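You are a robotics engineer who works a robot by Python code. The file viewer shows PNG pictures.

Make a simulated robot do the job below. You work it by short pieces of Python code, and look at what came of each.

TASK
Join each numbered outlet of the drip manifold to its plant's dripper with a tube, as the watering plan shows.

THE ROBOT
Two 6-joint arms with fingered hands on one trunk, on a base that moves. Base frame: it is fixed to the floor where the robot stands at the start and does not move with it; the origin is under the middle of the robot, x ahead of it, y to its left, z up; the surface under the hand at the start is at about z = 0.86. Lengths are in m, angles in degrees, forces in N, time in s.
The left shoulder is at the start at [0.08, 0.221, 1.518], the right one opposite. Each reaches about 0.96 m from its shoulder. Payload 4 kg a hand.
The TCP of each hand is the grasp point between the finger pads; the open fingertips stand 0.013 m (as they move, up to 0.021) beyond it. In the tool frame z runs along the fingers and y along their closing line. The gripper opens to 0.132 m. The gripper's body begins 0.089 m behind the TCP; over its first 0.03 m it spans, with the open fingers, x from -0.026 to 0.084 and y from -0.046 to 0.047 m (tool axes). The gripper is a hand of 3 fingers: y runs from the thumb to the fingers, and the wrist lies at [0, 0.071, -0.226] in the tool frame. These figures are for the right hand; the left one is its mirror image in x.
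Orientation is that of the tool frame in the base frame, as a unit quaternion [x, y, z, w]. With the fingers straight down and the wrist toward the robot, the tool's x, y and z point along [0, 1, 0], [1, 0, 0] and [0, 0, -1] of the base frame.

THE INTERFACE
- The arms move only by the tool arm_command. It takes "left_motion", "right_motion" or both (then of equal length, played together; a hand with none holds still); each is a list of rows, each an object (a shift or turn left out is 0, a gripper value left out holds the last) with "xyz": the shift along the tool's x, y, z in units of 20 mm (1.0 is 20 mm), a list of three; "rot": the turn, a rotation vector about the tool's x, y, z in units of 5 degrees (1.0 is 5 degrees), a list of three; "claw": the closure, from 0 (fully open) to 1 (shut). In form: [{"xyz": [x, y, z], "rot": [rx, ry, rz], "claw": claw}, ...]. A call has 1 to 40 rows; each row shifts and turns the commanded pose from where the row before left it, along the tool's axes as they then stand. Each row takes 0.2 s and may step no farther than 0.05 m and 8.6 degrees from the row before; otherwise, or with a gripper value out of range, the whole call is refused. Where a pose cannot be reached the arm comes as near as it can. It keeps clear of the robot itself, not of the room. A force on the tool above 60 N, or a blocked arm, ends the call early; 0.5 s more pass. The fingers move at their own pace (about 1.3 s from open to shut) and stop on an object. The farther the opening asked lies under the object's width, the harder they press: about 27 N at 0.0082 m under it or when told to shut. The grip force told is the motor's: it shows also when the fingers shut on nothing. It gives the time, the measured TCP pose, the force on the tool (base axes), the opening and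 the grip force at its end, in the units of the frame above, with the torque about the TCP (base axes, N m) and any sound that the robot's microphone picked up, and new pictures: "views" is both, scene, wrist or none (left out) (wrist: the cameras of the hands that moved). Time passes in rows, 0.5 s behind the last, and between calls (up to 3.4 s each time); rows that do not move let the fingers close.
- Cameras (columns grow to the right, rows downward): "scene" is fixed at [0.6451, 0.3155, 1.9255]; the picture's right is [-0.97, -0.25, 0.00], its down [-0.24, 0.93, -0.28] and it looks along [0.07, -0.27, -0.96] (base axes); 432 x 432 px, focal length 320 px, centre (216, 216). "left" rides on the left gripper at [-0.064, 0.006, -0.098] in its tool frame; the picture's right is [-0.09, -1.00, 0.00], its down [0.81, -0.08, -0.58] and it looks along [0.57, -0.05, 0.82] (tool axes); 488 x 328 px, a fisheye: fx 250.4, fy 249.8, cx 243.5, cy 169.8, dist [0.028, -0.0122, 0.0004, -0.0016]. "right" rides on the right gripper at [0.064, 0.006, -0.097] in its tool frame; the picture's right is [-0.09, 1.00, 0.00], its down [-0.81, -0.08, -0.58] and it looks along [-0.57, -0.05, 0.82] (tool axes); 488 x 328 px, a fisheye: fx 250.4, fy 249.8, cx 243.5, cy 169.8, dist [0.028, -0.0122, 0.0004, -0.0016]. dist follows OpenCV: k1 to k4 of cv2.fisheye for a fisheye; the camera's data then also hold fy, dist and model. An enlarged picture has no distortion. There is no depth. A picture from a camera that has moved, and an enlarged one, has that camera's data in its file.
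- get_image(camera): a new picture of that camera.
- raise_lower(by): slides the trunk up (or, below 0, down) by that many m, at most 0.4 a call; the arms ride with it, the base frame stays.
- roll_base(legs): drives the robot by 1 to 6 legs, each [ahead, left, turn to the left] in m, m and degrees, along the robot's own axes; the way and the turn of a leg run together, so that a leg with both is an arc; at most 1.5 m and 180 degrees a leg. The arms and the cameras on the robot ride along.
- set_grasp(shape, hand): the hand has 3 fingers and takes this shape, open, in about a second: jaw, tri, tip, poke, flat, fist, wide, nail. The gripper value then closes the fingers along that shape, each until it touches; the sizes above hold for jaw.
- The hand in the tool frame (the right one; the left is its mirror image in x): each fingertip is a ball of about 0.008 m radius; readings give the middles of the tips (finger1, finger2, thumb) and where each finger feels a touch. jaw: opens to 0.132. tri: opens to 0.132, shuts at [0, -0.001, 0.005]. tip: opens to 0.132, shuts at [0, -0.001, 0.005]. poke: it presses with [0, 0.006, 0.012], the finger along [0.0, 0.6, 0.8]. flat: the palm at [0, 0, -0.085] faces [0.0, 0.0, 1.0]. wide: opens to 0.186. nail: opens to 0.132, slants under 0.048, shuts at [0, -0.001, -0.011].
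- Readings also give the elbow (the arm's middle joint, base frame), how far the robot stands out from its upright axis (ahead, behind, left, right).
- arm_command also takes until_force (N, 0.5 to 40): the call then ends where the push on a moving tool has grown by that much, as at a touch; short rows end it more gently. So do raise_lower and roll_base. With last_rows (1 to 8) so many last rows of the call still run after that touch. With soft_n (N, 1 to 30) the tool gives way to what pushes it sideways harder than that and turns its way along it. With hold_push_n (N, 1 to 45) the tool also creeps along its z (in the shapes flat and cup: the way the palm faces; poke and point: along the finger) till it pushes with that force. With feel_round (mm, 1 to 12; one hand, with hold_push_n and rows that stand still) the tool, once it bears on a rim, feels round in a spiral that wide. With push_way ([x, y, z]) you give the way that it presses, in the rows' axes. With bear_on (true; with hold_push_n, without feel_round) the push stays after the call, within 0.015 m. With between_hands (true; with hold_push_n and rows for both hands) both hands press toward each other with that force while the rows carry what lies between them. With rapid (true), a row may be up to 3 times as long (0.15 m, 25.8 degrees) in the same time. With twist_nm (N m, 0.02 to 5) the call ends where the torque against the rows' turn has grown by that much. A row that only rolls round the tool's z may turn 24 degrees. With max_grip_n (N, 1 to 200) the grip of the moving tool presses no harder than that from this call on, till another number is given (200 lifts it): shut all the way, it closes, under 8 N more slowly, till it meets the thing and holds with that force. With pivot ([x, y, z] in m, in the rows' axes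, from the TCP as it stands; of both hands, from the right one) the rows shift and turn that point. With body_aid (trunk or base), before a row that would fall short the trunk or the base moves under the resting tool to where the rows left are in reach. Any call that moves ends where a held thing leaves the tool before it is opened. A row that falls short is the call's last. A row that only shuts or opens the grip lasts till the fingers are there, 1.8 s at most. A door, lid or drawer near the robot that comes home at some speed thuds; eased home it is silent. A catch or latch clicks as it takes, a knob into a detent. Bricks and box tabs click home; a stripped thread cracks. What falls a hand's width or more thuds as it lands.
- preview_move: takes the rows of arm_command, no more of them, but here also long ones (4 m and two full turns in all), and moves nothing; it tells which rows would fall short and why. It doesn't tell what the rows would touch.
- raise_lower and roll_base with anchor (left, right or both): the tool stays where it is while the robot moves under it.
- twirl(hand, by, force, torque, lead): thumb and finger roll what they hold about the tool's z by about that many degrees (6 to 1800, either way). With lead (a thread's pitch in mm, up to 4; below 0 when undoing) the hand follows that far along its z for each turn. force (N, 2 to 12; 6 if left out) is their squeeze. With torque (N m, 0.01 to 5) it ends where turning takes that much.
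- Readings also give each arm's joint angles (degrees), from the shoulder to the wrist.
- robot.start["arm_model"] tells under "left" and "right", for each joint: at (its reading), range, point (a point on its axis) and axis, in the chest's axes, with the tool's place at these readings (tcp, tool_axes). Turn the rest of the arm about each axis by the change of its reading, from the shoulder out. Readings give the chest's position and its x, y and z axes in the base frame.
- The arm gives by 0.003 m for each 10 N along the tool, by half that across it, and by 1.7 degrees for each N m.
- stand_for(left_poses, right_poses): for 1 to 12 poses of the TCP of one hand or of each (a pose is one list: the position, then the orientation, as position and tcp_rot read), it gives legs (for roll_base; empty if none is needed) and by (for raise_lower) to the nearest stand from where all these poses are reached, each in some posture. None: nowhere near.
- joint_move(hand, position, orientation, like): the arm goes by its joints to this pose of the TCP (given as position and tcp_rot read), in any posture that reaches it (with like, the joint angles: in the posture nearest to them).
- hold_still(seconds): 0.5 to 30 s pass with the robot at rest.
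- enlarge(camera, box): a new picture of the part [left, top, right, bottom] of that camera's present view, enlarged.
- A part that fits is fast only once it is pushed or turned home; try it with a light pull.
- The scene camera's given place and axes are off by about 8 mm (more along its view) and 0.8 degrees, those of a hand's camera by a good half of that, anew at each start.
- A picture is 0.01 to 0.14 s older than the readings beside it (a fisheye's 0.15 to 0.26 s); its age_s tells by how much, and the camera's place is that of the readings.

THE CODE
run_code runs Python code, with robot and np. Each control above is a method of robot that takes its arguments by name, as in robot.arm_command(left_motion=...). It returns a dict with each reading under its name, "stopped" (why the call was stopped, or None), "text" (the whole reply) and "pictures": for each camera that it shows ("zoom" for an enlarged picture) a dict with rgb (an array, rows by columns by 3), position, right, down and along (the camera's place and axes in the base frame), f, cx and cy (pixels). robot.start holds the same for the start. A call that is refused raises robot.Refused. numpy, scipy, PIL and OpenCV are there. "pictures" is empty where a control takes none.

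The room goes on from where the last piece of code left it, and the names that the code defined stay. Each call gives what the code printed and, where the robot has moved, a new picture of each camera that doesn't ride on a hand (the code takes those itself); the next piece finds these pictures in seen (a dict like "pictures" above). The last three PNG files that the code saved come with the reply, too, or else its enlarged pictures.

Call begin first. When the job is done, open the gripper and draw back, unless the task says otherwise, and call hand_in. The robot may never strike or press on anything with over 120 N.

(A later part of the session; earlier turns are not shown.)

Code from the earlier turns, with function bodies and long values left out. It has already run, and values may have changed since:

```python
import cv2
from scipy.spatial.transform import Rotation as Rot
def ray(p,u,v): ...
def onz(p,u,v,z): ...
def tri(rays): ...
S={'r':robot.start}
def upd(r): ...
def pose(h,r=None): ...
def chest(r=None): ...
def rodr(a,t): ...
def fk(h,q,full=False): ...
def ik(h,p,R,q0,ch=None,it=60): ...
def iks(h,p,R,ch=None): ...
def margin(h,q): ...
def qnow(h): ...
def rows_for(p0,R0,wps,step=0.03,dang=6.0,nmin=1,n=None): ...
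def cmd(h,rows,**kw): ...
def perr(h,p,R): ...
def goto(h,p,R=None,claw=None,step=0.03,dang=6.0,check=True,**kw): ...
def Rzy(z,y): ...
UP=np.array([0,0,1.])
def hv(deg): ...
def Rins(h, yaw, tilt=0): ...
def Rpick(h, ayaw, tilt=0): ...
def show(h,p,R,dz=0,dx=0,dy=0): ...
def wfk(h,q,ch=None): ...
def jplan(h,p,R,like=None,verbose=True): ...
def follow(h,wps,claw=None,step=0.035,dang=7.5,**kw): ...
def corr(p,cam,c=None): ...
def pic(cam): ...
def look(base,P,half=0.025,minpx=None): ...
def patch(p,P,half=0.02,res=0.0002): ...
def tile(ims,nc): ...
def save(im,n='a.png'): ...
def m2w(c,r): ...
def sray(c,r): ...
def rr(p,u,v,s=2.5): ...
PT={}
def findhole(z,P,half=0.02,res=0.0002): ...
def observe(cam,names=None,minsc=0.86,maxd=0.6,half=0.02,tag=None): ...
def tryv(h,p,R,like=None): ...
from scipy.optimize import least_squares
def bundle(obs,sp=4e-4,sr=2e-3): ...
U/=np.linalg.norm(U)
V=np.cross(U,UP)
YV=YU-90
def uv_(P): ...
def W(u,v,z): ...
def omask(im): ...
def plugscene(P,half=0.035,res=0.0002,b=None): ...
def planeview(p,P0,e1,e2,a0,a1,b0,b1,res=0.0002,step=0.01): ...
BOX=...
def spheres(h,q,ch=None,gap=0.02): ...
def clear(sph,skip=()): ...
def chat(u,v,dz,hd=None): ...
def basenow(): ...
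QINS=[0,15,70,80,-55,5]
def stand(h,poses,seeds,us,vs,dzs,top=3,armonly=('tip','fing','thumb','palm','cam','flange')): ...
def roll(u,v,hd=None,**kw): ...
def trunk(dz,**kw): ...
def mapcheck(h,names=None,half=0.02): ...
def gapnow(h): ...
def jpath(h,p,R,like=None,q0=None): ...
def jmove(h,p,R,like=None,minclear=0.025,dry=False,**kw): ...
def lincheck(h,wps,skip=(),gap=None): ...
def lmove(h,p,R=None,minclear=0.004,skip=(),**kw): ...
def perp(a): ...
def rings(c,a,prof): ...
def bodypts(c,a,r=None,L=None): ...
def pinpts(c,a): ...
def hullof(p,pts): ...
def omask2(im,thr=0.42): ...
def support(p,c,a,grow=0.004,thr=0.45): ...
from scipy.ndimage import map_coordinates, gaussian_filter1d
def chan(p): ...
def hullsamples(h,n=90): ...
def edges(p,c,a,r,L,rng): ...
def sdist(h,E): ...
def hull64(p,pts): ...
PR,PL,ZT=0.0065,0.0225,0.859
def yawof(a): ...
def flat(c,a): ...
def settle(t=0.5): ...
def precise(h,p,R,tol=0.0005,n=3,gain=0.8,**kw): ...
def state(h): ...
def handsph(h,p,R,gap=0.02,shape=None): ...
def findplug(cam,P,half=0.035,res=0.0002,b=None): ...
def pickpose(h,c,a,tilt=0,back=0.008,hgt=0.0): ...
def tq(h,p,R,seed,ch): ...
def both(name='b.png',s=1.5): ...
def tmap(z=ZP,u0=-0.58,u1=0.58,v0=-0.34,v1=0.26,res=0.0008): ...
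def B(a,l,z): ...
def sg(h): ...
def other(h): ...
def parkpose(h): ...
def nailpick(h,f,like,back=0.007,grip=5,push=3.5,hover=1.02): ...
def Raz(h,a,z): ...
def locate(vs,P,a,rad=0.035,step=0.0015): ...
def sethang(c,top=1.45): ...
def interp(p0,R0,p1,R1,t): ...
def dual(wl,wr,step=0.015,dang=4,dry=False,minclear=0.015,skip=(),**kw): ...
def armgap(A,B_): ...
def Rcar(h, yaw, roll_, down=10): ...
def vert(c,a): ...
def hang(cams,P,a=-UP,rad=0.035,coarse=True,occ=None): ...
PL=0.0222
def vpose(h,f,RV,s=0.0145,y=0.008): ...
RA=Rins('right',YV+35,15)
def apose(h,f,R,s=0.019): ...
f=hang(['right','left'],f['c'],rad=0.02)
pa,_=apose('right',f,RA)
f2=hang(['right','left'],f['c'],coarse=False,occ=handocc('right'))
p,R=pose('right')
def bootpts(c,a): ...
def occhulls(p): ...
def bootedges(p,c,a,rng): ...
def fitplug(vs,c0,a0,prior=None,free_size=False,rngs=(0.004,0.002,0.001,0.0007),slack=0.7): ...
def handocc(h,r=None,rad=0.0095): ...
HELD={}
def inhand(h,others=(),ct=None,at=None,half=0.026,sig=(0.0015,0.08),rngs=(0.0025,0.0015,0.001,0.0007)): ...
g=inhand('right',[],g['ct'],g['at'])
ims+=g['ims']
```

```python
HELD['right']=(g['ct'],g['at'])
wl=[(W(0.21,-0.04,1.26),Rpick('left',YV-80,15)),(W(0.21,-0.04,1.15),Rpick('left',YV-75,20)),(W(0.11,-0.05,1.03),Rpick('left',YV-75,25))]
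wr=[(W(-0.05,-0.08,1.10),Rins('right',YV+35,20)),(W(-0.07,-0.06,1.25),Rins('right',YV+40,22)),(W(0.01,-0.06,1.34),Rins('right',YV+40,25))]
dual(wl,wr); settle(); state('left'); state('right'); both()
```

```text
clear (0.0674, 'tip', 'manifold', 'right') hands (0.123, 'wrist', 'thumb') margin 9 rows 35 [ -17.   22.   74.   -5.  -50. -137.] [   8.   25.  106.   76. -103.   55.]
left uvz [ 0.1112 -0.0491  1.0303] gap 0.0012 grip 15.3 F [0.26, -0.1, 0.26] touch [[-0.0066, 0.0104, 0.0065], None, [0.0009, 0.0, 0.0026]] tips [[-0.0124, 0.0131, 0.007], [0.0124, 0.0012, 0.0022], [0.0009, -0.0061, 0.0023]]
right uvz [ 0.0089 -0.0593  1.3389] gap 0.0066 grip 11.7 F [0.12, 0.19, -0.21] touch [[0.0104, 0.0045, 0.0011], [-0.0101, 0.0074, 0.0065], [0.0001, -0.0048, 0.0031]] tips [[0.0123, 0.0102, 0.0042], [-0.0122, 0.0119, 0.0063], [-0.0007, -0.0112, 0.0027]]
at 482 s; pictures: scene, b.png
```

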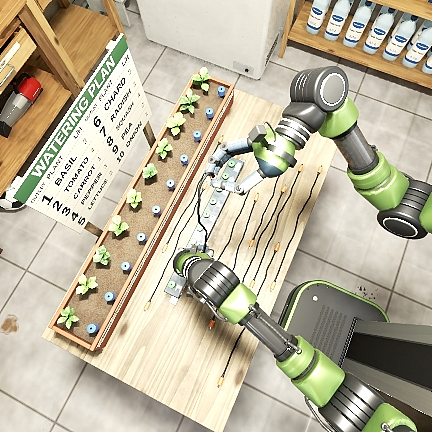

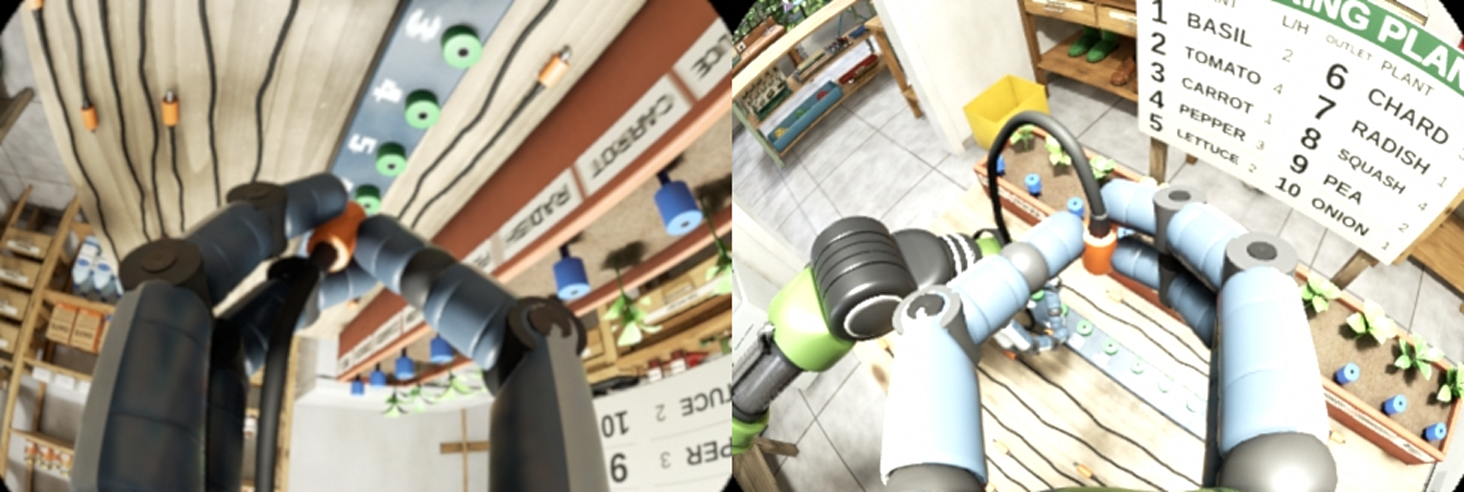

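```python
cmd('left',[{'claw':0.7},{},{}],max_grip_n=200); settle(1.0)
p,R=pose('left'); X=p.copy(); lmove('left',p-hv(YV-75)*0.16+UP*0.02,step=0.015); settle(1.0)
f=hang(['left','scene'],X-UP*0.02-U*0.02,rad=0.04); save(tile(f['ims'],2)); both()
```

```text
hang [ 0.0864 -0.0414  1.036 ] axis [ 0.001  0.004 -1.   ] [(25, 2, 0.04), (0, 10, None)] [1.9 0.4] 15
at 493 s; pictures: scene, a.png, b.png
```

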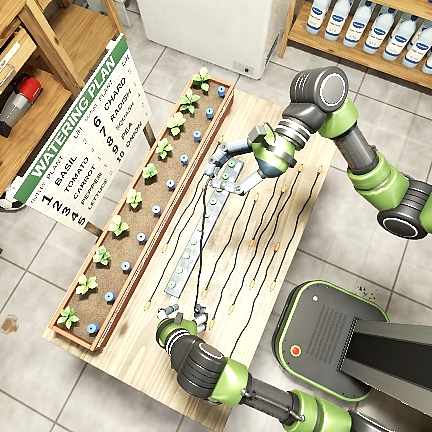

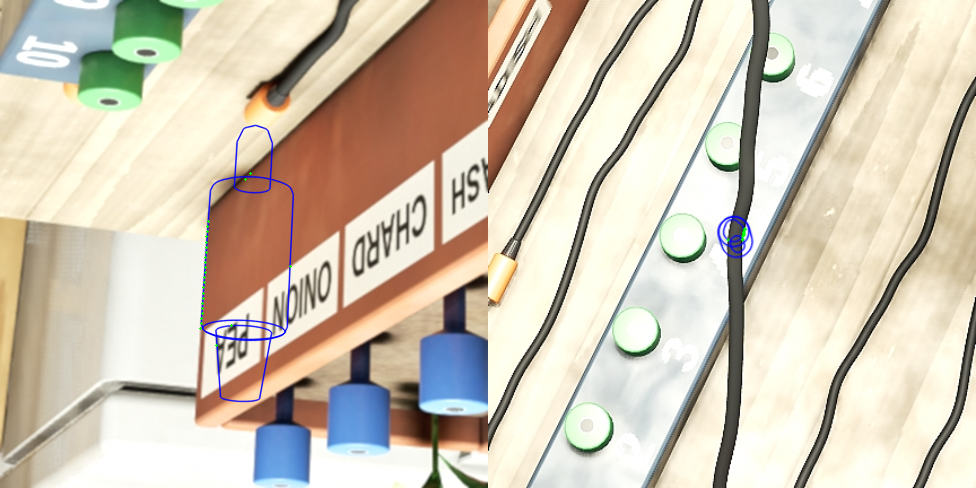

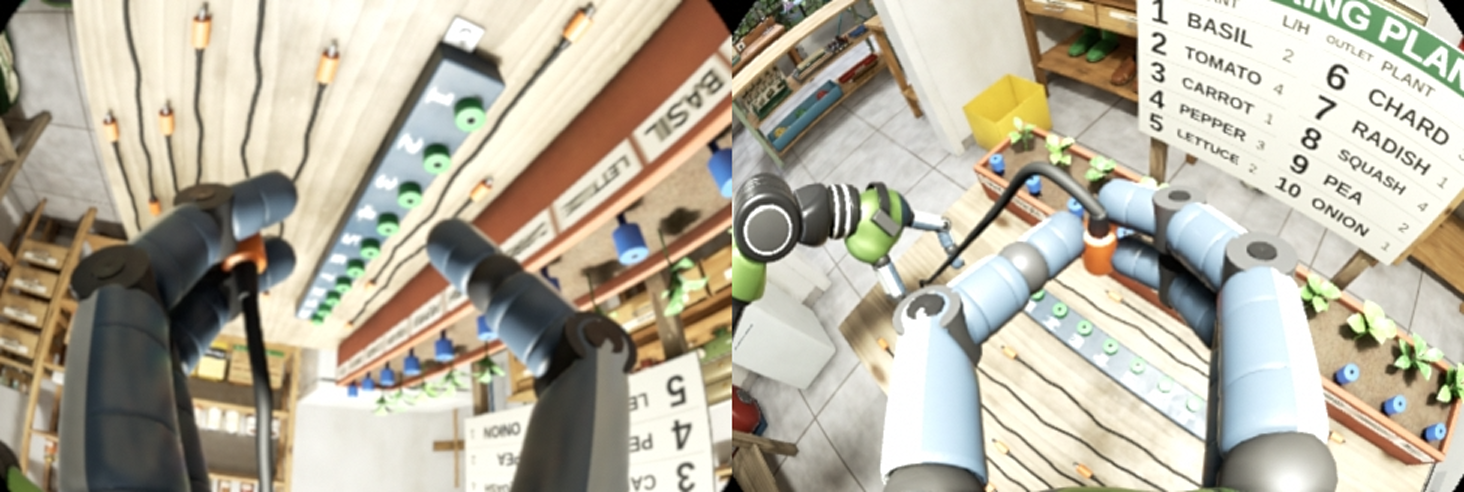

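```python
state('left');state('right')
lmove('left',W(0.12,-0.05,1.04),step=0.015)
cmd('left',[{'claw':0.35},{},{}]); settle(1.0); state('left'); i0=pic('left')['rgb']
p,R=pose('left'); lmove('left',p+R[:,1]*0.015+UP*0.02); settle(1.0); state('left')
save(np.hstack([i0,pic('left')['rgb'],pic('right')['rgb']]))
```

```text
left uvz [ 0.2654 -0.0898  1.0515] gap 0.0402 grip 0.1 F [0.11, -1.2, 1.19] touch [[-0.0075, 0.035, 0.0004], [0.0089, 0.0357, -0.0063], None] tips [[-0.0125, 0.0285, 0.0047], [0.0119, 0.0274, 0.0046], [-0.0005, -0.0285, 0.0041]]
right uvz [ 0.0095 -0.0591  1.3388] gap 0.0068 grip 12.5 F [0.06, 0.85, -0.91] touch [[0.0097, 0.0049, 0.0009], [-0.0114, 0.007, 0.0073], [0.0002, -0.0048, 0.0037]] tips [[0.0123, 0.0102, 0.0042], [-0.0122, 0.0119, 0.0063], [-0.0007, -0.0112, 0.0027]]
left uvz [ 0.1192 -0.0485  1.0377] gap 0.0847 grip 0.1 F [0.04, 0.07, -0.1] touch [[-0.0062, 0.0562, -0.0076], [0.0067, 0.0563, -0.005], None] tips [[-0.0116, 0.0506, 0.0053], [0.0125, 0.0517, 0.0048], [-0.0002, -0.0522, 0.0041]]
left uvz [ 0.1159 -0.0641  1.0598] gap 0.0846 grip 0.0 F [-0.12, 0.2, -0.19] touch [[-0.0069, 0.0565, -0.0065], [0.0066, 0.0563, -0.0057], None] tips [[-0.0115, 0.0511, 0.0056], [0.0126, 0.051, 0.0048], [-0.0002, -0.0522, 0.0041]]
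at 502 s; pictures: scene, a.png
```

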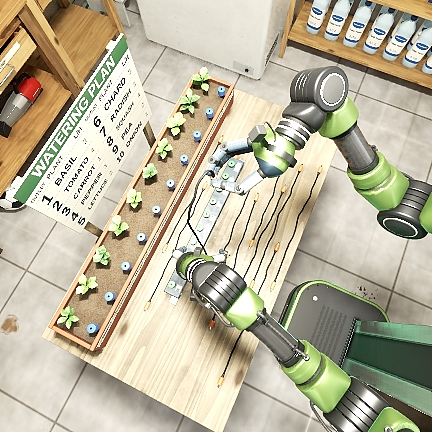

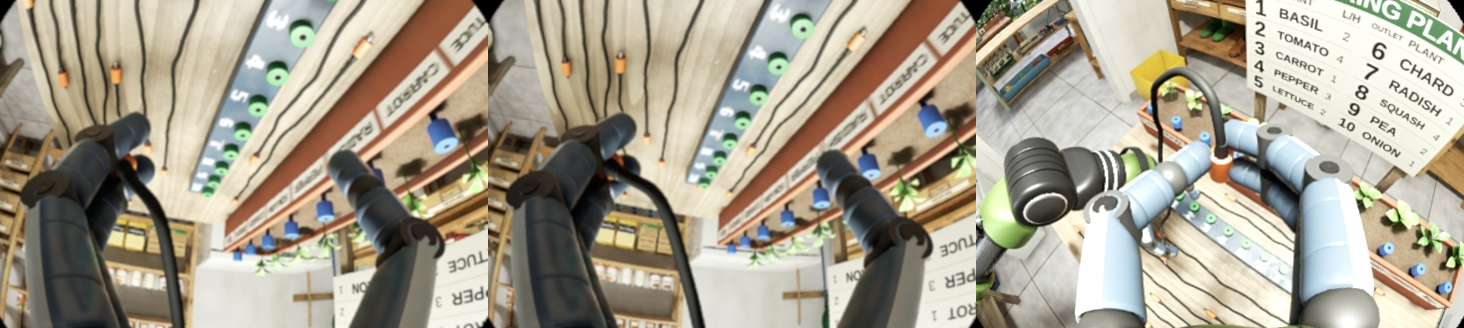

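```python
p,R=pose('left'); Pw=p+R@np.array([0,0.056,-0.006])
save(tile([look(pic('left'),Pw,0.035)['rgb'],cv2.resize(look(pic('scene'),Pw,0.06)['rgb'],(488,488)),look(pic('right'),Pw,0.06)['rgb']],3))
print(uv_(Pw),[np.round([R[:,i]@U,R[:,i]@V,R[2,i]],2) for i in range(3)])
```

```text
[ 0.1039 -0.1189  1.0649] [array([-0.88,  0.23,  0.42]), array([-0.26, -0.97, -0.01]), array([-0.4 ,  0.11, -0.91])]
at 502 s; pictures: a.png
```

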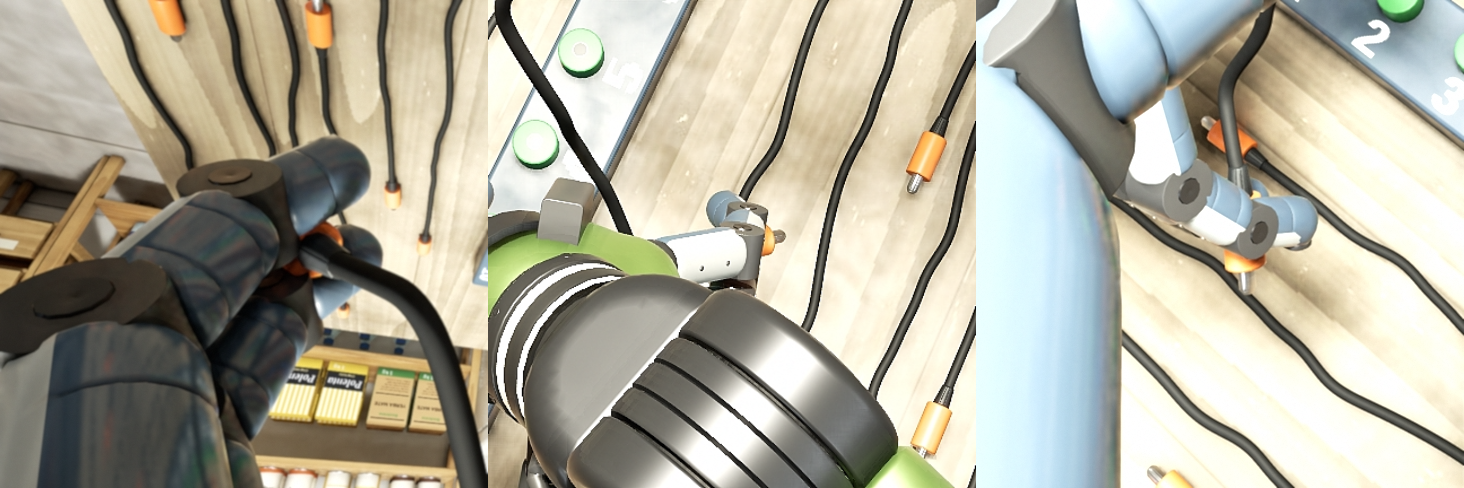

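```python
p,R=pose('left')
for yaw,pitch,rollx in ((-10,70,20),(-20,75,25),(0,75,25),(10,75,25)):
    z=hv(YV+yaw)*np.sin(np.radians(pitch))-UP*np.cos(np.radians(pitch)); Rt=Rzy(z,-UP)@Rot.from_euler('z',-rollx,degrees=True).as_matrix()
    try: print(yaw,pitch,rollx,[np.round([Rt[:,i]@U,Rt[:,i]@V,Rt[2,i]],2) for i in range(3)],lincheck('left',[(W(0.12,-0.14,1.10),Rt)]))
    except Exception as e: print(e)
    Rt=Rzy(z,-UP)@Rot.from_euler('z',rollx,degrees=True).as_matrix()
    try: print(yaw,pitch,-rollx,[np.round([Rt[:,i]@U,Rt[:,i]@V,Rt[2,i]],2) for i in range(3)],lincheck('left',[(W(0.12,-0.14,1.10),Rt)]))
    except Exception as e: print(e)
```

```text
-10 70 20 [array([-0.95, -0.05,  0.32]), array([-0.28, -0.38, -0.88]), array([-0.16,  0.93, -0.34])] ((0.1498, 'tip', 'd4'), 36, array([ -37.,   -6.,   90., -122.,  -46.,  -42.]))
linear path fails at [ 0.12 -0.14  1.1 ] q [ -29.   -9.   92. -164.  -25.  -33.]
-20 75 25 [array([-0.89, -0.21,  0.41]), array([-0.32, -0.36, -0.88]), array([-0.33,  0.91, -0.26])] ((0.1492, 'tip', 'd4'), 25, array([ -31.,   -8.,   88., -139.,  -42.,  -18.]))
linear path fails at [ 0.1187 -0.116   1.0873] q [ -24.   -6.   97. -136.   -4.  -47.]
0 75 25 [array([-0.91,  0.11,  0.41]), array([-0.42, -0.23, -0.88]), array([ 0.  ,  0.97, -0.26])] ((0.1489, 'tip', 'd4'), 37, array([ -42.,   -1.,   81., -119.,  -66.,  -42.]))
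0 75 -25 [array([-0.91, -0.11, -0.41]), array([ 0.42, -0.23, -0.88]), array([ 0.  ,  0.97, -0.26])] ((0.1476, 'tip', 'd4'), 13, array([ -35.,   -7.,   87., -151.,  -36.,  -57.]))
10 75 25 [array([-0.87,  0.27,  0.41]), array([-0.46, -0.16, -0.88]), array([ 0.17,  0.95, -0.26])] ((0.1491, 'tip', 'd4'), 37, array([ -46.,    5.,   75., -115.,  -78.,  -47.]))
10 75 -25 [array([-0.91,  0.05, -0.41]), array([ 0.38, -0.3 , -0.88]), array([ 0.17,  0.95, -0.26])] ((0.1476, 'tip', 'd4'), 30, array([ -40.,   -3.,   83., -134.,  -45.,  -76.]))
at 502 s; pictures: none, as the robot has not moved
```

```python
z=hv(YV-10)*np.sin(np.radians(70))-UP*np.cos(np.radians(70)); Rt=Rzy(z,-UP)@Rot.from_euler('z',-20,degrees=True).as_matrix()
dual([(W(0.12,-0.14,1.10),Rt)],[(W(0.05,-0.04,1.37),Rins('right',YV+35,20))]); settle(); state('left'); i0=np.hstack([pic('left')['rgb'],pic('right')['rgb']])
for i in range(12):
    p,R=pose('left'); r=goto('left',p+np.array([0,0,-0.009])-V*0.003,step=0.003,check=False,until_force=6); r=settle()
    print(uv_(pose('left')[0]),r['left_mean force'],r['right_mean force'],r.get('left_touch'),r['right_finger_gap'])
    if not r.get('left_touch') or np.linalg.norm(r['left_mean force'])>5: break
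save(np.vstack([i0,np.hstack([pic('left')['rgb'],pic('right')['rgb']])]))
```

```text
clear (0.1433, 'tip', 'd4', 'left') hands (0.12, 'wrist', 'thumb') margin 13 rows 17 [ -37.   -6.   90. -122.  -46.  -42.] [  3.  25. 108.  72. -93.  57.]
left uvz [ 0.1202 -0.1409  1.0989] gap 0.0849 grip 0.0 F [0.23, -0.12, 0.04] touch [[-0.0061, 0.0559, -0.0044], [0.0067, 0.0561, -0.0048], None] tips [[-0.0117, 0.0508, 0.0052], [0.0113, 0.051, 0.0055], [-0.0002, -0.0522, 0.0041]]
[ 0.1203 -0.1431  1.0909] [0.56, 0.1, 0.43] [-0.25, 0.22, -0.32] [[-0.0059, 0.0555, -0.0049], [0.0071, 0.0561, -0.0049], None] 0.0069
[ 0.1192 -0.1469  1.0823] [1.01, 0.12, 0.6] [-0.22, 0.48, -0.91] [[-0.0059, 0.0559, -0.0046], [0.0069, 0.0549, -0.0053], None] 0.0069
[ 0.1197 -0.1489  1.0709] [-0.42, 0.19, 0.21] [0.0, -0.18, -0.09] None 0.0069
at 514 s; pictures: scene, a.png
```

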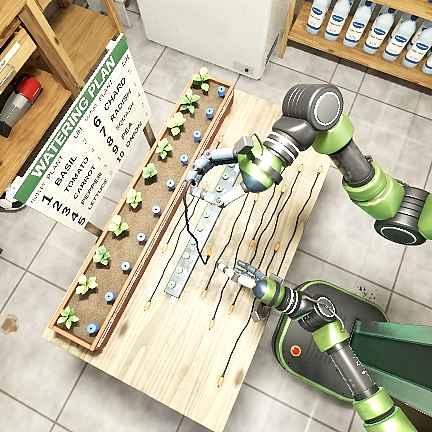

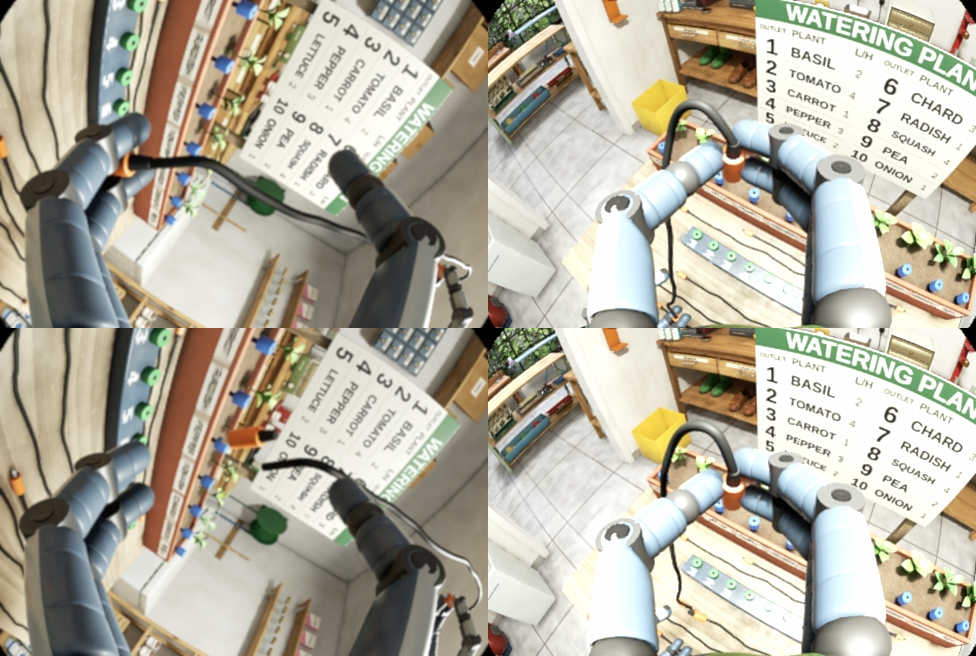

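```python
p,R=pose('left'); lmove('left',p-V*0.06+U*0.10); settle(3.0)
pl=pic('left'); sc=pic('scene')
save(cv2.resize(look(sc,W(0.11,-0.04,1.05),0.08)['rgb'],None,fx=1.5,fy=1.5)); both()
```

```text
at 521 s; pictures: scene, a.png, b.png
```

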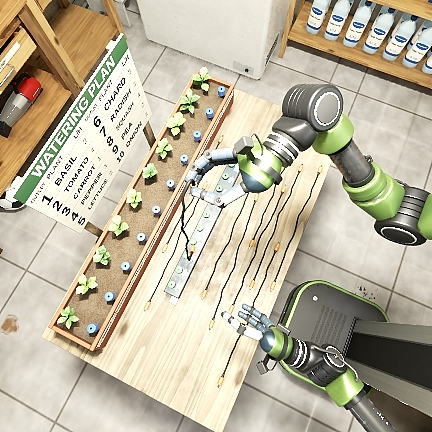

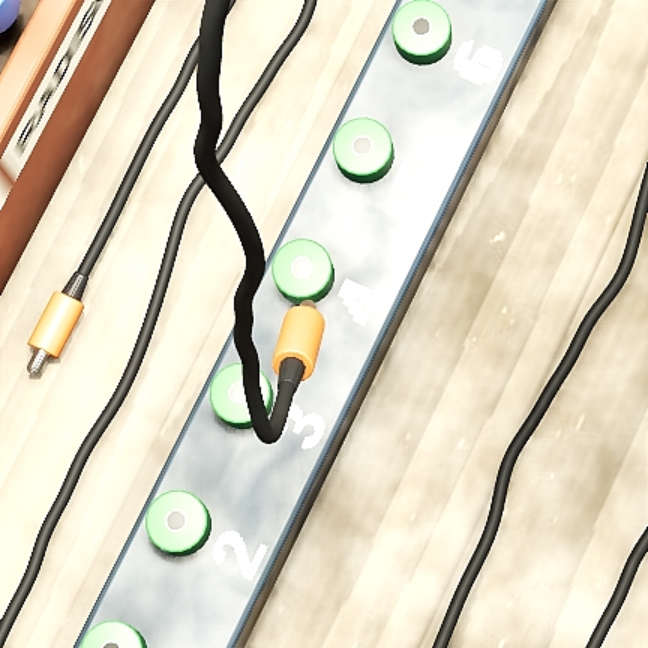

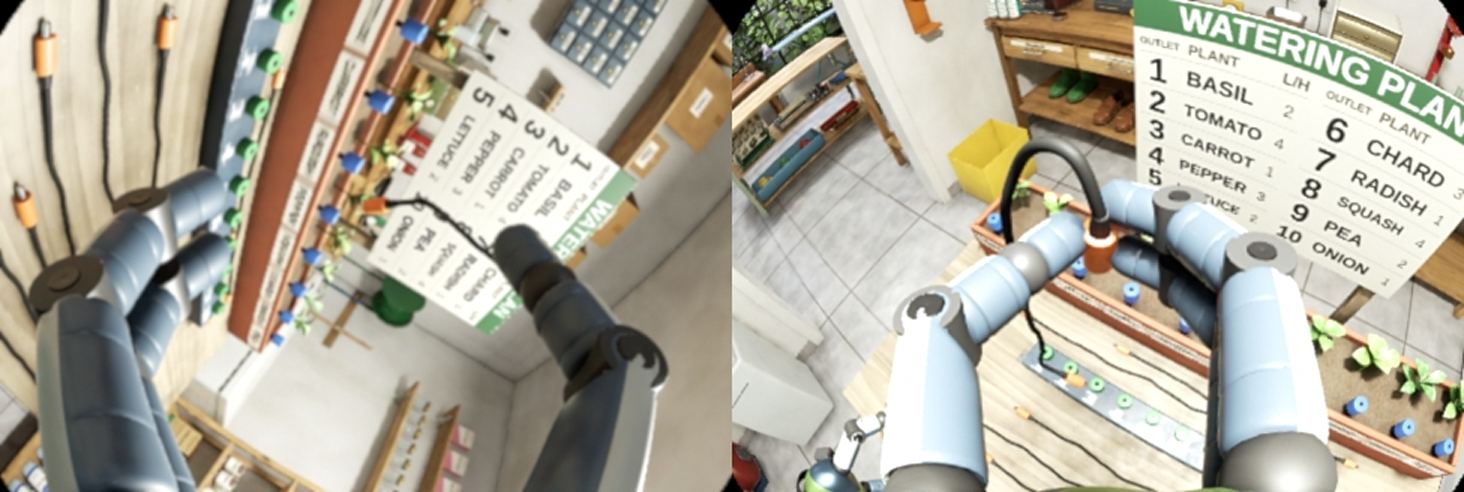

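```python
sc=pic('scene'); pr=pic('right'); pl=pic('left')
X,e_=tri([ray(pl,374/1.5,205/1.5),ray(pr,(1075-732)/1.5,381/1.5)]); print(uv_(X),e_)
sethang(X,1.35); 
jmove('left',W(0.25,-0.17,1.12),Rins('left',YV-20,10),like=[10,0,95,75,-70,10],claw=0.65)
RA=Rins('left',YV-30,10)
lmove('left',X-hv(YV-30)*0.08+UP*0.01,RA); settle(1.0); del BOX['hang']
def hang(cams,P,a=-UP,rad=0.035,coarse=True,occ=None,sig=0.3):
    bs=[pic(c) for c in cams]; s=0; a=np.array(a,float); a/=np.linalg.norm(a)
    if coarse:
        vs=[look(b,P,rad+0.025) for b in bs]; vs=[v for v in vs if v is not None]; P,s=locate(vs,P,a,rad)
    vs=[look(b,P,0.028) for b in bs]; vs=[v for v in vs if v is not None]
    for v in vs: v['occ']=occ or []
    f=fitplug(vs,P,a,prior=lambda c,aa:(aa-a)/sig,rngs=(0.004,0.003,0.002,0.001,0.0007) if coarse else (0.002,0.001,0.0007)); print('hang',uv_(f['c']),'axis',np.round([f['a']@U,f['a']@V,f['a'][2]],3),f['rms'],np.round(f['shift'],1),round(s))
    return f
f=hang(['left','scene','right'],X,-0.7*U-0.7*UP,rad=0.02); save(tile(f['ims'],3))
```

```text
[ 0.1182 -0.0357  1.0479] [0.0007189899339021375, 0.0007189899339021947]
left [ -27  -22   98 -136  -44  -26] -> [ 11 -13 103  82 -72   9] clear (0.0472, 'tip', 'table', 0.6) uvz range [ 0.23 -0.21  0.96] [ 0.33 -0.17  1.12]
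hang [ 0.1185 -0.0349  1.0508] axis [-0.715  0.234 -0.659] [(66, 21, 0.11), (75, 7, 0.08), (78, 18, 0.04)] [-0.3 -0.4 -0.2  0.5] 61
at 536 s; pictures: scene, a.png
```

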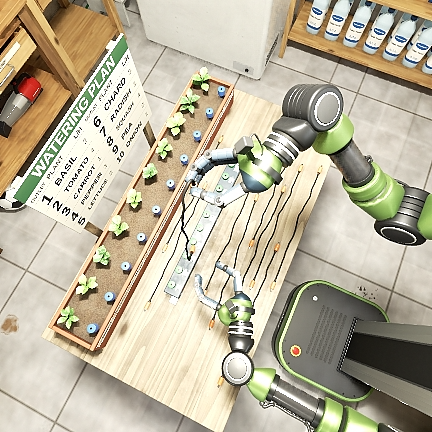

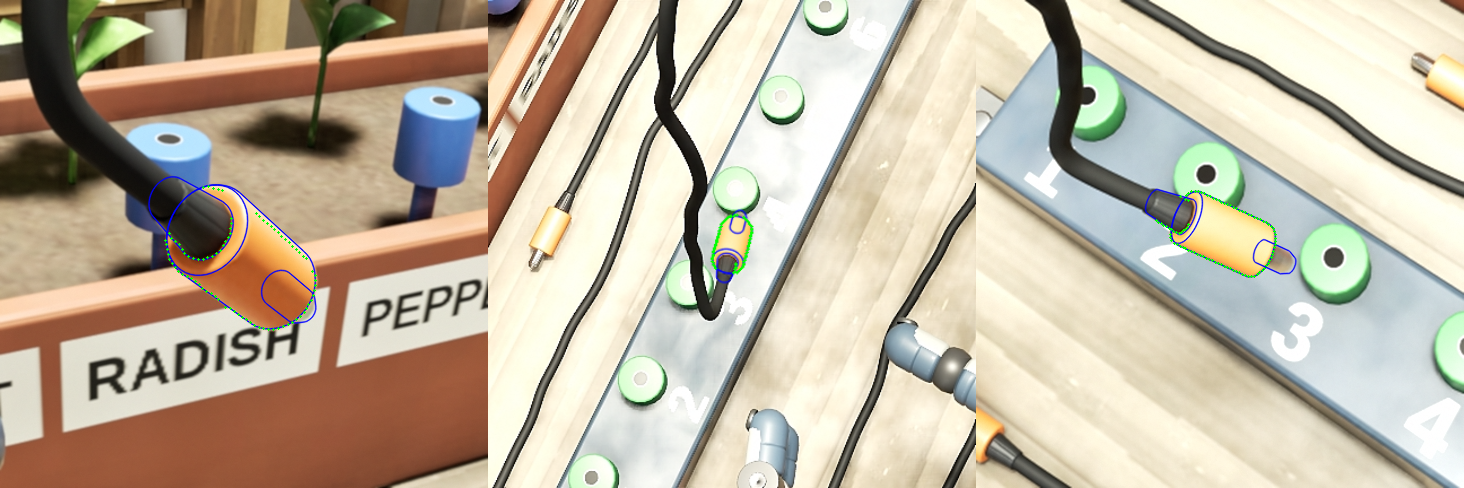

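```python
def Rgrip(h,a,zdir,alpha=83):
    z=np.array(zdir,float); z-=a*(z@a); z/=np.linalg.norm(z); al=np.radians(alpha)
    zz=np.cos(al)*a+np.sin(al)*z; xc=-np.sin(al)*a+np.cos(al)*z; x=xc*sg(h)
    return np.stack([x,np.cross(zz,x),zz],1)
def agrip(h,f,zdir,cams,alpha=83,s=0.0185,grip=12,close=True):
    R=Rgrip(h,f['a'],zdir,alpha); pa,_=apose(h,f,R,s)
    lmove(h,pa-R[:,2]*0.06,R,claw=0.68,max_grip_n=200); lmove(h,pa-R[:,2]*0.02,R,step=0.012); settle(0.7)
    f=hang(cams,f['c'],f['a'],coarse=False,occ=handocc(h),sig=0.1)
    R=Rgrip(h,f['a'],zdir,alpha); pa,_=apose(h,f,R,s); e=precise(h,pa,R,step=0.008,tol=0.0008,n=4)
    f=hang(cams,f['c'],f['a'],coarse=False,occ=handocc(h),sig=0.1)
    p,Rm=pose(h); pa,_=apose(h,f,Rm,s); e=Rm.T@(pa-p); print('left to go (tool mm)',np.round(e*1000,1))
    if np.abs(e[[0,2]]).max()>0.0011 or abs(e[1])>0.003:
        precise(h,pa,R,tol=0.0007,n=4); f=hang(cams,f['c'],f['a'],coarse=False,occ=handocc(h),sig=0.1)
        p,Rm=pose(h); pa,_=apose(h,f,Rm,s); e=Rm.T@(pa-p); print('left to go (tool mm)',np.round(e*1000,1))
    ims=f['ims']
    if f['rms'][0][0]<35 or np.abs(e[[0,2]]).max()>0.002: save(tile(ims,3)); raise Exception('not centred')
    ct=Rm.T@(f['c']-p); at=Rm.T@f['a']; ct[1]=0.0005; at[1]=-0.08
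    cmd(h,[{'claw':c} for c in (0.74,0.78,0.82,0.85,0.88)],max_grip_n=5)
    cmd(h,[{'claw':1.0},{}],max_grip_n=5); cmd(h,[{'claw':1.0},{}],max_grip_n=grip); settle(1.0); state(h)
    g=inhand(h,[],ct,at); HELD[h]=(g['ct'],g['at']); save(tile(ims[:2]+g['ims'],3)); return g
g=agrip('left',f,hv(YV-15),['left','scene','right'])
```

```text
Traceback (most recent call last):
  File "code68", line 22, in <module>
    g=agrip('left',f,hv(YV-15),['left','scene','right'])
  File "code68", line 8, in agrip
    lmove(h,pa-R[:,2]*0.06,R,claw=0.68,max_grip_n=200); lmove(h,pa-R[:,2]*0.02,R,step=0.012); settle(0.7)
    ~~~~~^^^^^^^^^^^^^^^^^^^^^^^^^^^^^^^^^^^^^^^^^^^^^
  File "code21", line 37, in lmove
    R=pose(h)[1] if R is None else R; c=lincheck(h,[(np.asarray(p,float),R)],skip)
                                        ~~~~~~~~^^^^^^^^^^^^^^^^^^^^^^^^^^^^^^^^^^
  File "code21", line 31, in lincheck
    if e>2e-3 or np.abs(q2-q).max()>30: raise Exception('linear path fails at %s q %s'%(uv_(p),np.round(q2)))
                                        ^^^^^^^^^^^^^^^^^^^^^^^^^^^^^^^^^^^^^^^^^^^^^^^^^^^^^^^^^^^^^^^^^^^^^
Exception: linear path fails at [ 0.1269 -0.0996  1.0419] q [-24.  25.  12. 164. -91. -52.]
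at 536 s; pictures: none, as the robot has not moved
```

```python
def approaches(h,f,alpha=83):
    a=f['a']; z0=hv(YV+sg(h)*25); z0=z0-a*(z0@a); z0/=np.linalg.norm(z0); out=[]
    for th in range(-90,91,10):
        z=rodr(a,np.radians(th))@z0; R=Rgrip(h,a,z,alpha); pa,_=apose(h,f,R,0.0185)
        try: c=lincheck(h,[(pa-R[:,2]*0.06,R),(pa,R)])
        except Exception as e: continue
        q=c[2]; out.append((min(c[1],abs(q[4]),q[2]-10,c[0][0]*1000,30)-abs(th)*0.1,th,z,c))
    out.sort(key=lambda x:-x[0]); return out
ap=approaches('left',f)
for o in ap[:6]: print(round(o[0]),o[1],np.round([o[2]@U,o[2]@V,o[2][2]],2),o[3])
```

```text
at 536 s; pictures: none, as the robot has not moved
```

```python
print(qnow('left'),basenow())
a=f['a']; z0=hv(YV-25); z0=z0-a*(z0@a); z0/=np.linalg.norm(z0)
for th in range(-120,121,20):
    z=rodr(a,np.radians(th))@z0; R=Rgrip('left',a,z); pa,_=apose('left',f,R,0.0185)
    print(th,np.round([z@U,z@V,z[2]],2),[np.round(q).astype(int).tolist() for q in iks('left',pa,R)])
```

```text
[ -1.1   1.1  79.   86.  -68.2  -1.6] (np.float64(0.11703598599289752), np.float64(-0.7172647819943812), 0.048799999999999955, -10.1)
-120 [ 0.63 -0.18 -0.75] []
-100 [ 0.7   0.16 -0.7 ] [[-36, 42, 37, -68, -67, -127], [-36, 42, 37, 112, 67, 53]]
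-80 [ 0.67  0.48 -0.56] [[-38, 28, 53, -84, -56, -123], [-38, 28, 53, 96, 56, 57]]
-60 [ 0.57  0.74 -0.36] [[-37, 20, 57, -111, -47, -103], [-37, 20, 57, 69, 47, 77]]
-40 [ 0.4   0.91 -0.11] [[-33, 16, 50, -148, -50, -74], [-33, 16, 50, 32, 50, 106]]
-20 [0.18 0.97 0.15] [[-26, 24, 26, 1, 73, 127]]
0 [-0.06  0.92  0.39] []
20 [-0.3   0.75  0.59] []
40 [-0.5   0.49  0.71] []
60 [-0.63  0.18  0.75] []
80 [-0.7  -0.16  0.7 ] []
100 [-0.67 -0.48  0.56] []
120 [-0.57 -0.74  0.36] []
at 536 s; pictures: none, as the robot has not moved
```

```python
lmove('left',W(0.24,-0.16,1.08),Rins('left',YV-30,10))
lmove('right',W(0.07,-0.11,1.38),Rins('right',YV-35,20),step=0.01,dang=3); settle(2.0)
a0=rodr(UP,np.radians(-70))@f['a']
f=hang(['left','scene'],W(0.09,-0.045,1.06),a0,rad=0.035); save(tile(f['ims'],2)); both()
for o in approaches('left',f)[:4]: print(round(o[0]),o[1],np.round([o[2]@U,o[2]@V,o[2][2]],2),o[3])
```

```text
hang [ 0.0951 -0.035   1.0664] axis [-0.469 -0.574 -0.671] [(46, 20, 0.05), (78, 15, 0.11)] [ 0.3 -0.3] 74
30 0 [-0.61  0.76 -0.23] ((0.118, 'fing', 'manifold'), 33, array([ -5.,  19.,  54., 110., -71.,  26.]))
29 -10 [-0.49  0.8  -0.35] ((0.1219, 'fing', 'manifold'), 34, array([ -8.,  14.,  67., 103., -57.,  37.]))
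28 -20 [-0.35  0.82 -0.46] ((0.1268, 'fing', 'manifold'), 36, array([-11.,  11.,  76.,  90., -45.,  50.]))
27 -30 [-0.2   0.81 -0.55] ((0.1328, 'fing', 'manifold'), 37, array([-15.,  11.,  81.,  71., -36.,  69.]))
at 545 s; pictures: scene, a.png, b.png
```

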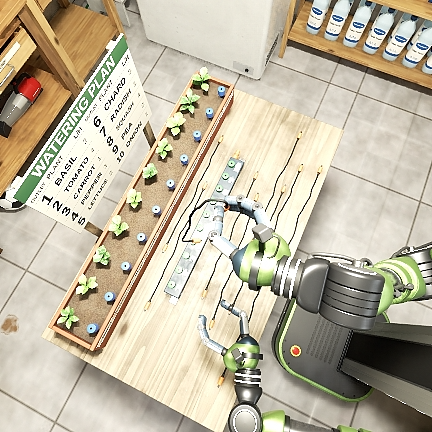

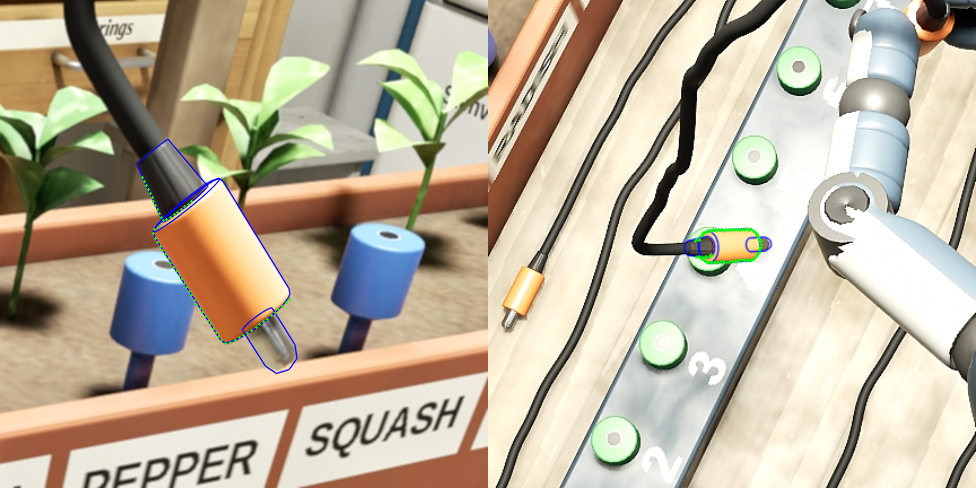

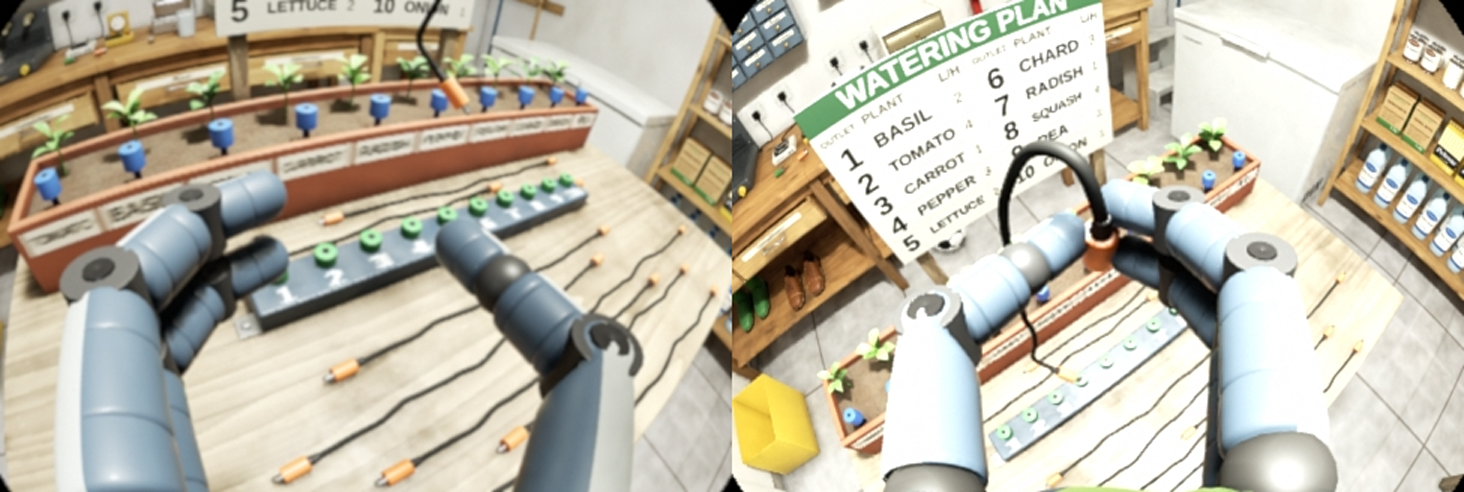

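```python
ap=approaches('left',f)
g=agrip('left',f,ap[1][2],['left','scene'])
```

```text
hang [ 0.0904 -0.0349  1.0637] axis [-0.461 -0.599 -0.655] [(64, 19, 0.07), (41, 12, 0.2)] [0.5 0.7] 0
hang [ 0.0907 -0.037   1.0648] axis [-0.461 -0.595 -0.659] [(62, 17, 0.06), (78, 12, 0.13)] [-0.8 -0.6] 0
left to go (tool mm) [ 1.3 -0.7 -2.3]
hang [ 0.09   -0.0366  1.0645] axis [-0.463 -0.59  -0.662] [(61, 17, 0.05), (78, 12, 0.14)] [-0.6  0.2] 0
left to go (tool mm) [ 0.7 -0.4  1.2]
left uvz [ 0.0971 -0.0356  1.0721] gap 0.0082 grip 12.1 F [-0.11, 0.23, -0.12] touch [[-0.0111, 0.004, 0.0035], [0.0107, 0.0063, 0.0065], [0.0014, -0.0065, 0.0038]] tips [[-0.0119, 0.0094, 0.0048], [0.0116, 0.0111, 0.005], [-0.0005, -0.0115, 0.0027]]
left plug in tool: c [ 8.1 -1.4  7.3] a [ 0.983 -0.06   0.176] alpha 79.9 [(26, 8, 0.04)] []
at 564 s; pictures: scene, a.png
```

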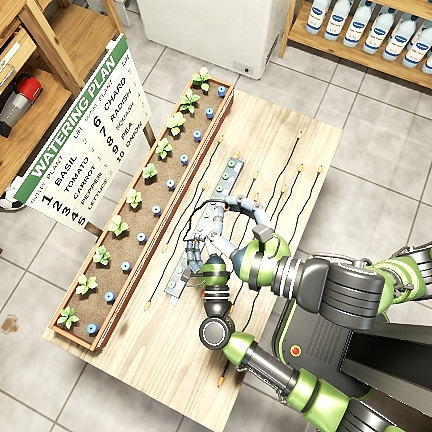

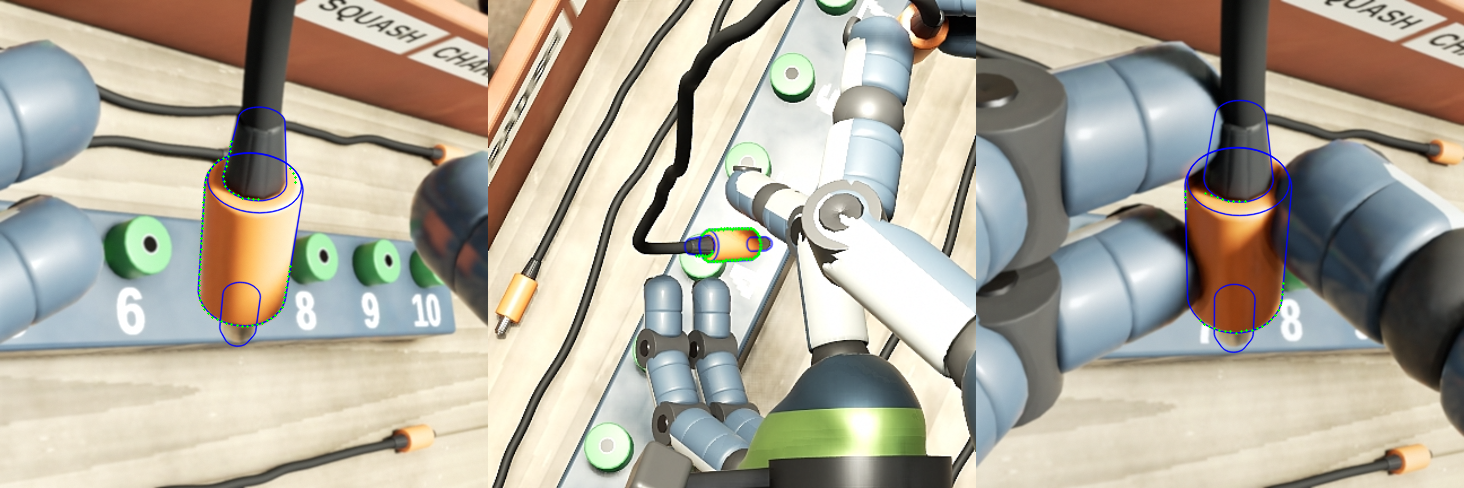

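```python
def Rheld(h,yaw):
    at=HELD[h][1]; R0=Rins(h,YV+yaw,0); a=R0@at; ax=np.cross(a,-UP); s=np.linalg.norm(ax)
    R=rodr(ax/s,np.arctan2(s,a@-UP))@R0 if s>1e-9 else R0
    return rodr(UP,np.radians(YV+yaw-yawof(R[:,2])))@R
PIN=0.010
def inspose(h,P,yaw,above=0.0,R=None):
    # above: height of the spigot tip over the socket top
    R=Rheld(h,yaw) if R is None else R; ct,at=HELD[h]
    return np.asarray(P)+UP*above-R@(ct+at*(PL/2+PIN)),R
def stand2(jobs,us,vs,dzs,top=3):
    out=[]
    for u in us:
        for v in vs:
            for dz in dzs:
                ch=chat(u,v,dz); sc_=99; qs=[]
                for h,(p,R),sd in jobs:
                    q,e=ik(h,p,R,sd,ch,it=25)
                    if e>1e-3: sc_=-1;break
                    cl=clear(spheres(h,q,ch),('tip','fing','thumb','palm','cam','flange'))[0]
                    sc_=min(sc_,margin(h,q),abs(q[4]),(q[2]-10)*0.8,cl*1000+5); qs.append(np.round(q).astype(int).tolist()+[round(cl,3)])
                if sc_>0: out.append((round(float(sc_),1),round(float(u),3),round(float(v),3),dz,qs))
    out.sort(key=lambda x:-x[0]); return out[:top]
print(HELD)
jobs=[('right',inspose('right',PT['o7'],20,-0.01),QINS),('left',inspose('left',PT['d5'],-30,-0.01),QINS)]
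for j in jobs: print(clear(handsph(j[0],*j[1],0.013),['tip']))
for o in stand2(jobs,np.arange(-0.2,0.2,0.04),[-0.63,-0.67,-0.71],[-0.05,-0.1,-0.15,-0.2,-0.25],5): print(o)
```

```text
{'right': (array([-0.009 ,  0.001 ,  0.0078]), array([-0.9342, -0.0983,  0.3429])), 'left': (array([ 0.0081, -0.0014,  0.0073]), array([ 0.9826, -0.0596,  0.1759]))}
(0.0062, 'fing', 'manifold')
(0.015, 'fing', 'd4')
(46.0, 0.04, -0.63, -0.1, [[5, -1, 92, 69, -69, 18, 0.069], [-4, 23, 68, 79, -67, 9, 0.067]])
(43.7, 0.0, -0.63, -0.1, [[-1, -1, 92, 68, -63, 20, 0.069], [0, 22, 69, 79, -71, 9, 0.067]])
(43.6, 0.04, -0.67, -0.15, [[4, 5, 93, 67, -71, 25, 0.07], [-4, 29, 66, 77, -68, 14, 0.067]])
(42.8, 0.0, -0.67, -0.15, [[-1, 5, 94, 65, -66, 28, 0.07], [0, 29, 66, 78, -72, 13, 0.067]])
(42.8, 0.04, -0.63, -0.15, [[5, -1, 100, 66, -72, 26, 0.07], [-4, 22, 77, 75, -69, 18, 0.067]])
at 564 s; pictures: none, as the robot has not moved
```

```python
wl=[(W(0.19,-0.12,1.14),Rheld('left',-25)),(W(0.21,-0.13,1.22),Rheld('left',-25))]
wr=[(W(0.0,-0.11,1.33),Rheld('right',-5)),(W(-0.03,-0.13,1.22),Rheld('right',20))]
dual(wl,wr)
roll(0.04,-0.64); trunk(-0.1); settle(); state('left'); state('right')
gl=inhand('left',['right','scene']); gr=inhand('right',['left','scene'])
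save(tile(gl['ims']+gr['ims'],3)); both()
```

```text
clear (0.1343, 'fing', 'manifold', 'left') hands (0.153, 'elbow', 'elbow') margin 14 rows 21 [  5.  -5. 113.  74. -75.  26.] [ 10.  -3. 118.  65. -84.  38.]
base [  0.04   -0.642   0.049 -10.5  ]
left uvz [ 0.1281 -0.0541  1.0722] gap 0.008 grip 12.2 F [0.42, 0.49, 0.04] touch [[-0.0111, 0.0039, 0.0038], [0.0116, 0.006, 0.0058], [-0.0003, -0.0061, 0.0048]] tips [[-0.0119, 0.0094, 0.0048], [0.0116, 0.0111, 0.005], [-0.0005, -0.0115, 0.0027]]
right uvz [-0.1101 -0.0526  1.0706] gap 0.0069 grip 12.2 F [-0.48, -0.26, -0.38] touch [[0.0065, 0.0072, -0.0015], [-0.0089, 0.0078, 0.0063], [-0.0013, -0.0028, 0.0026]] tips [[0.0116, 0.0053, 0.0031], [-0.0119, 0.0134, 0.006], [0.001, -0.0091, 0.0017]]
left plug in tool: c [7.5 0.6 6.7] a [ 0.974 -0.066  0.216] alpha 77.5 [(23, 13, 0.1), (29, 3, 0.04), (13, 4, 0.04)] [-0.3 -0.3 -0.4  0.1]
right plug in tool: c [-8.6  1.1  9.2] a [-0.954 -0.101  0.282] alpha 73.5 [(0, 0, None), (3, 0, 0.08), (0, 0, None)] [-0.2 -0.2  0.   0. ]
at 584 s; pictures: scene, a.png, b.png
```

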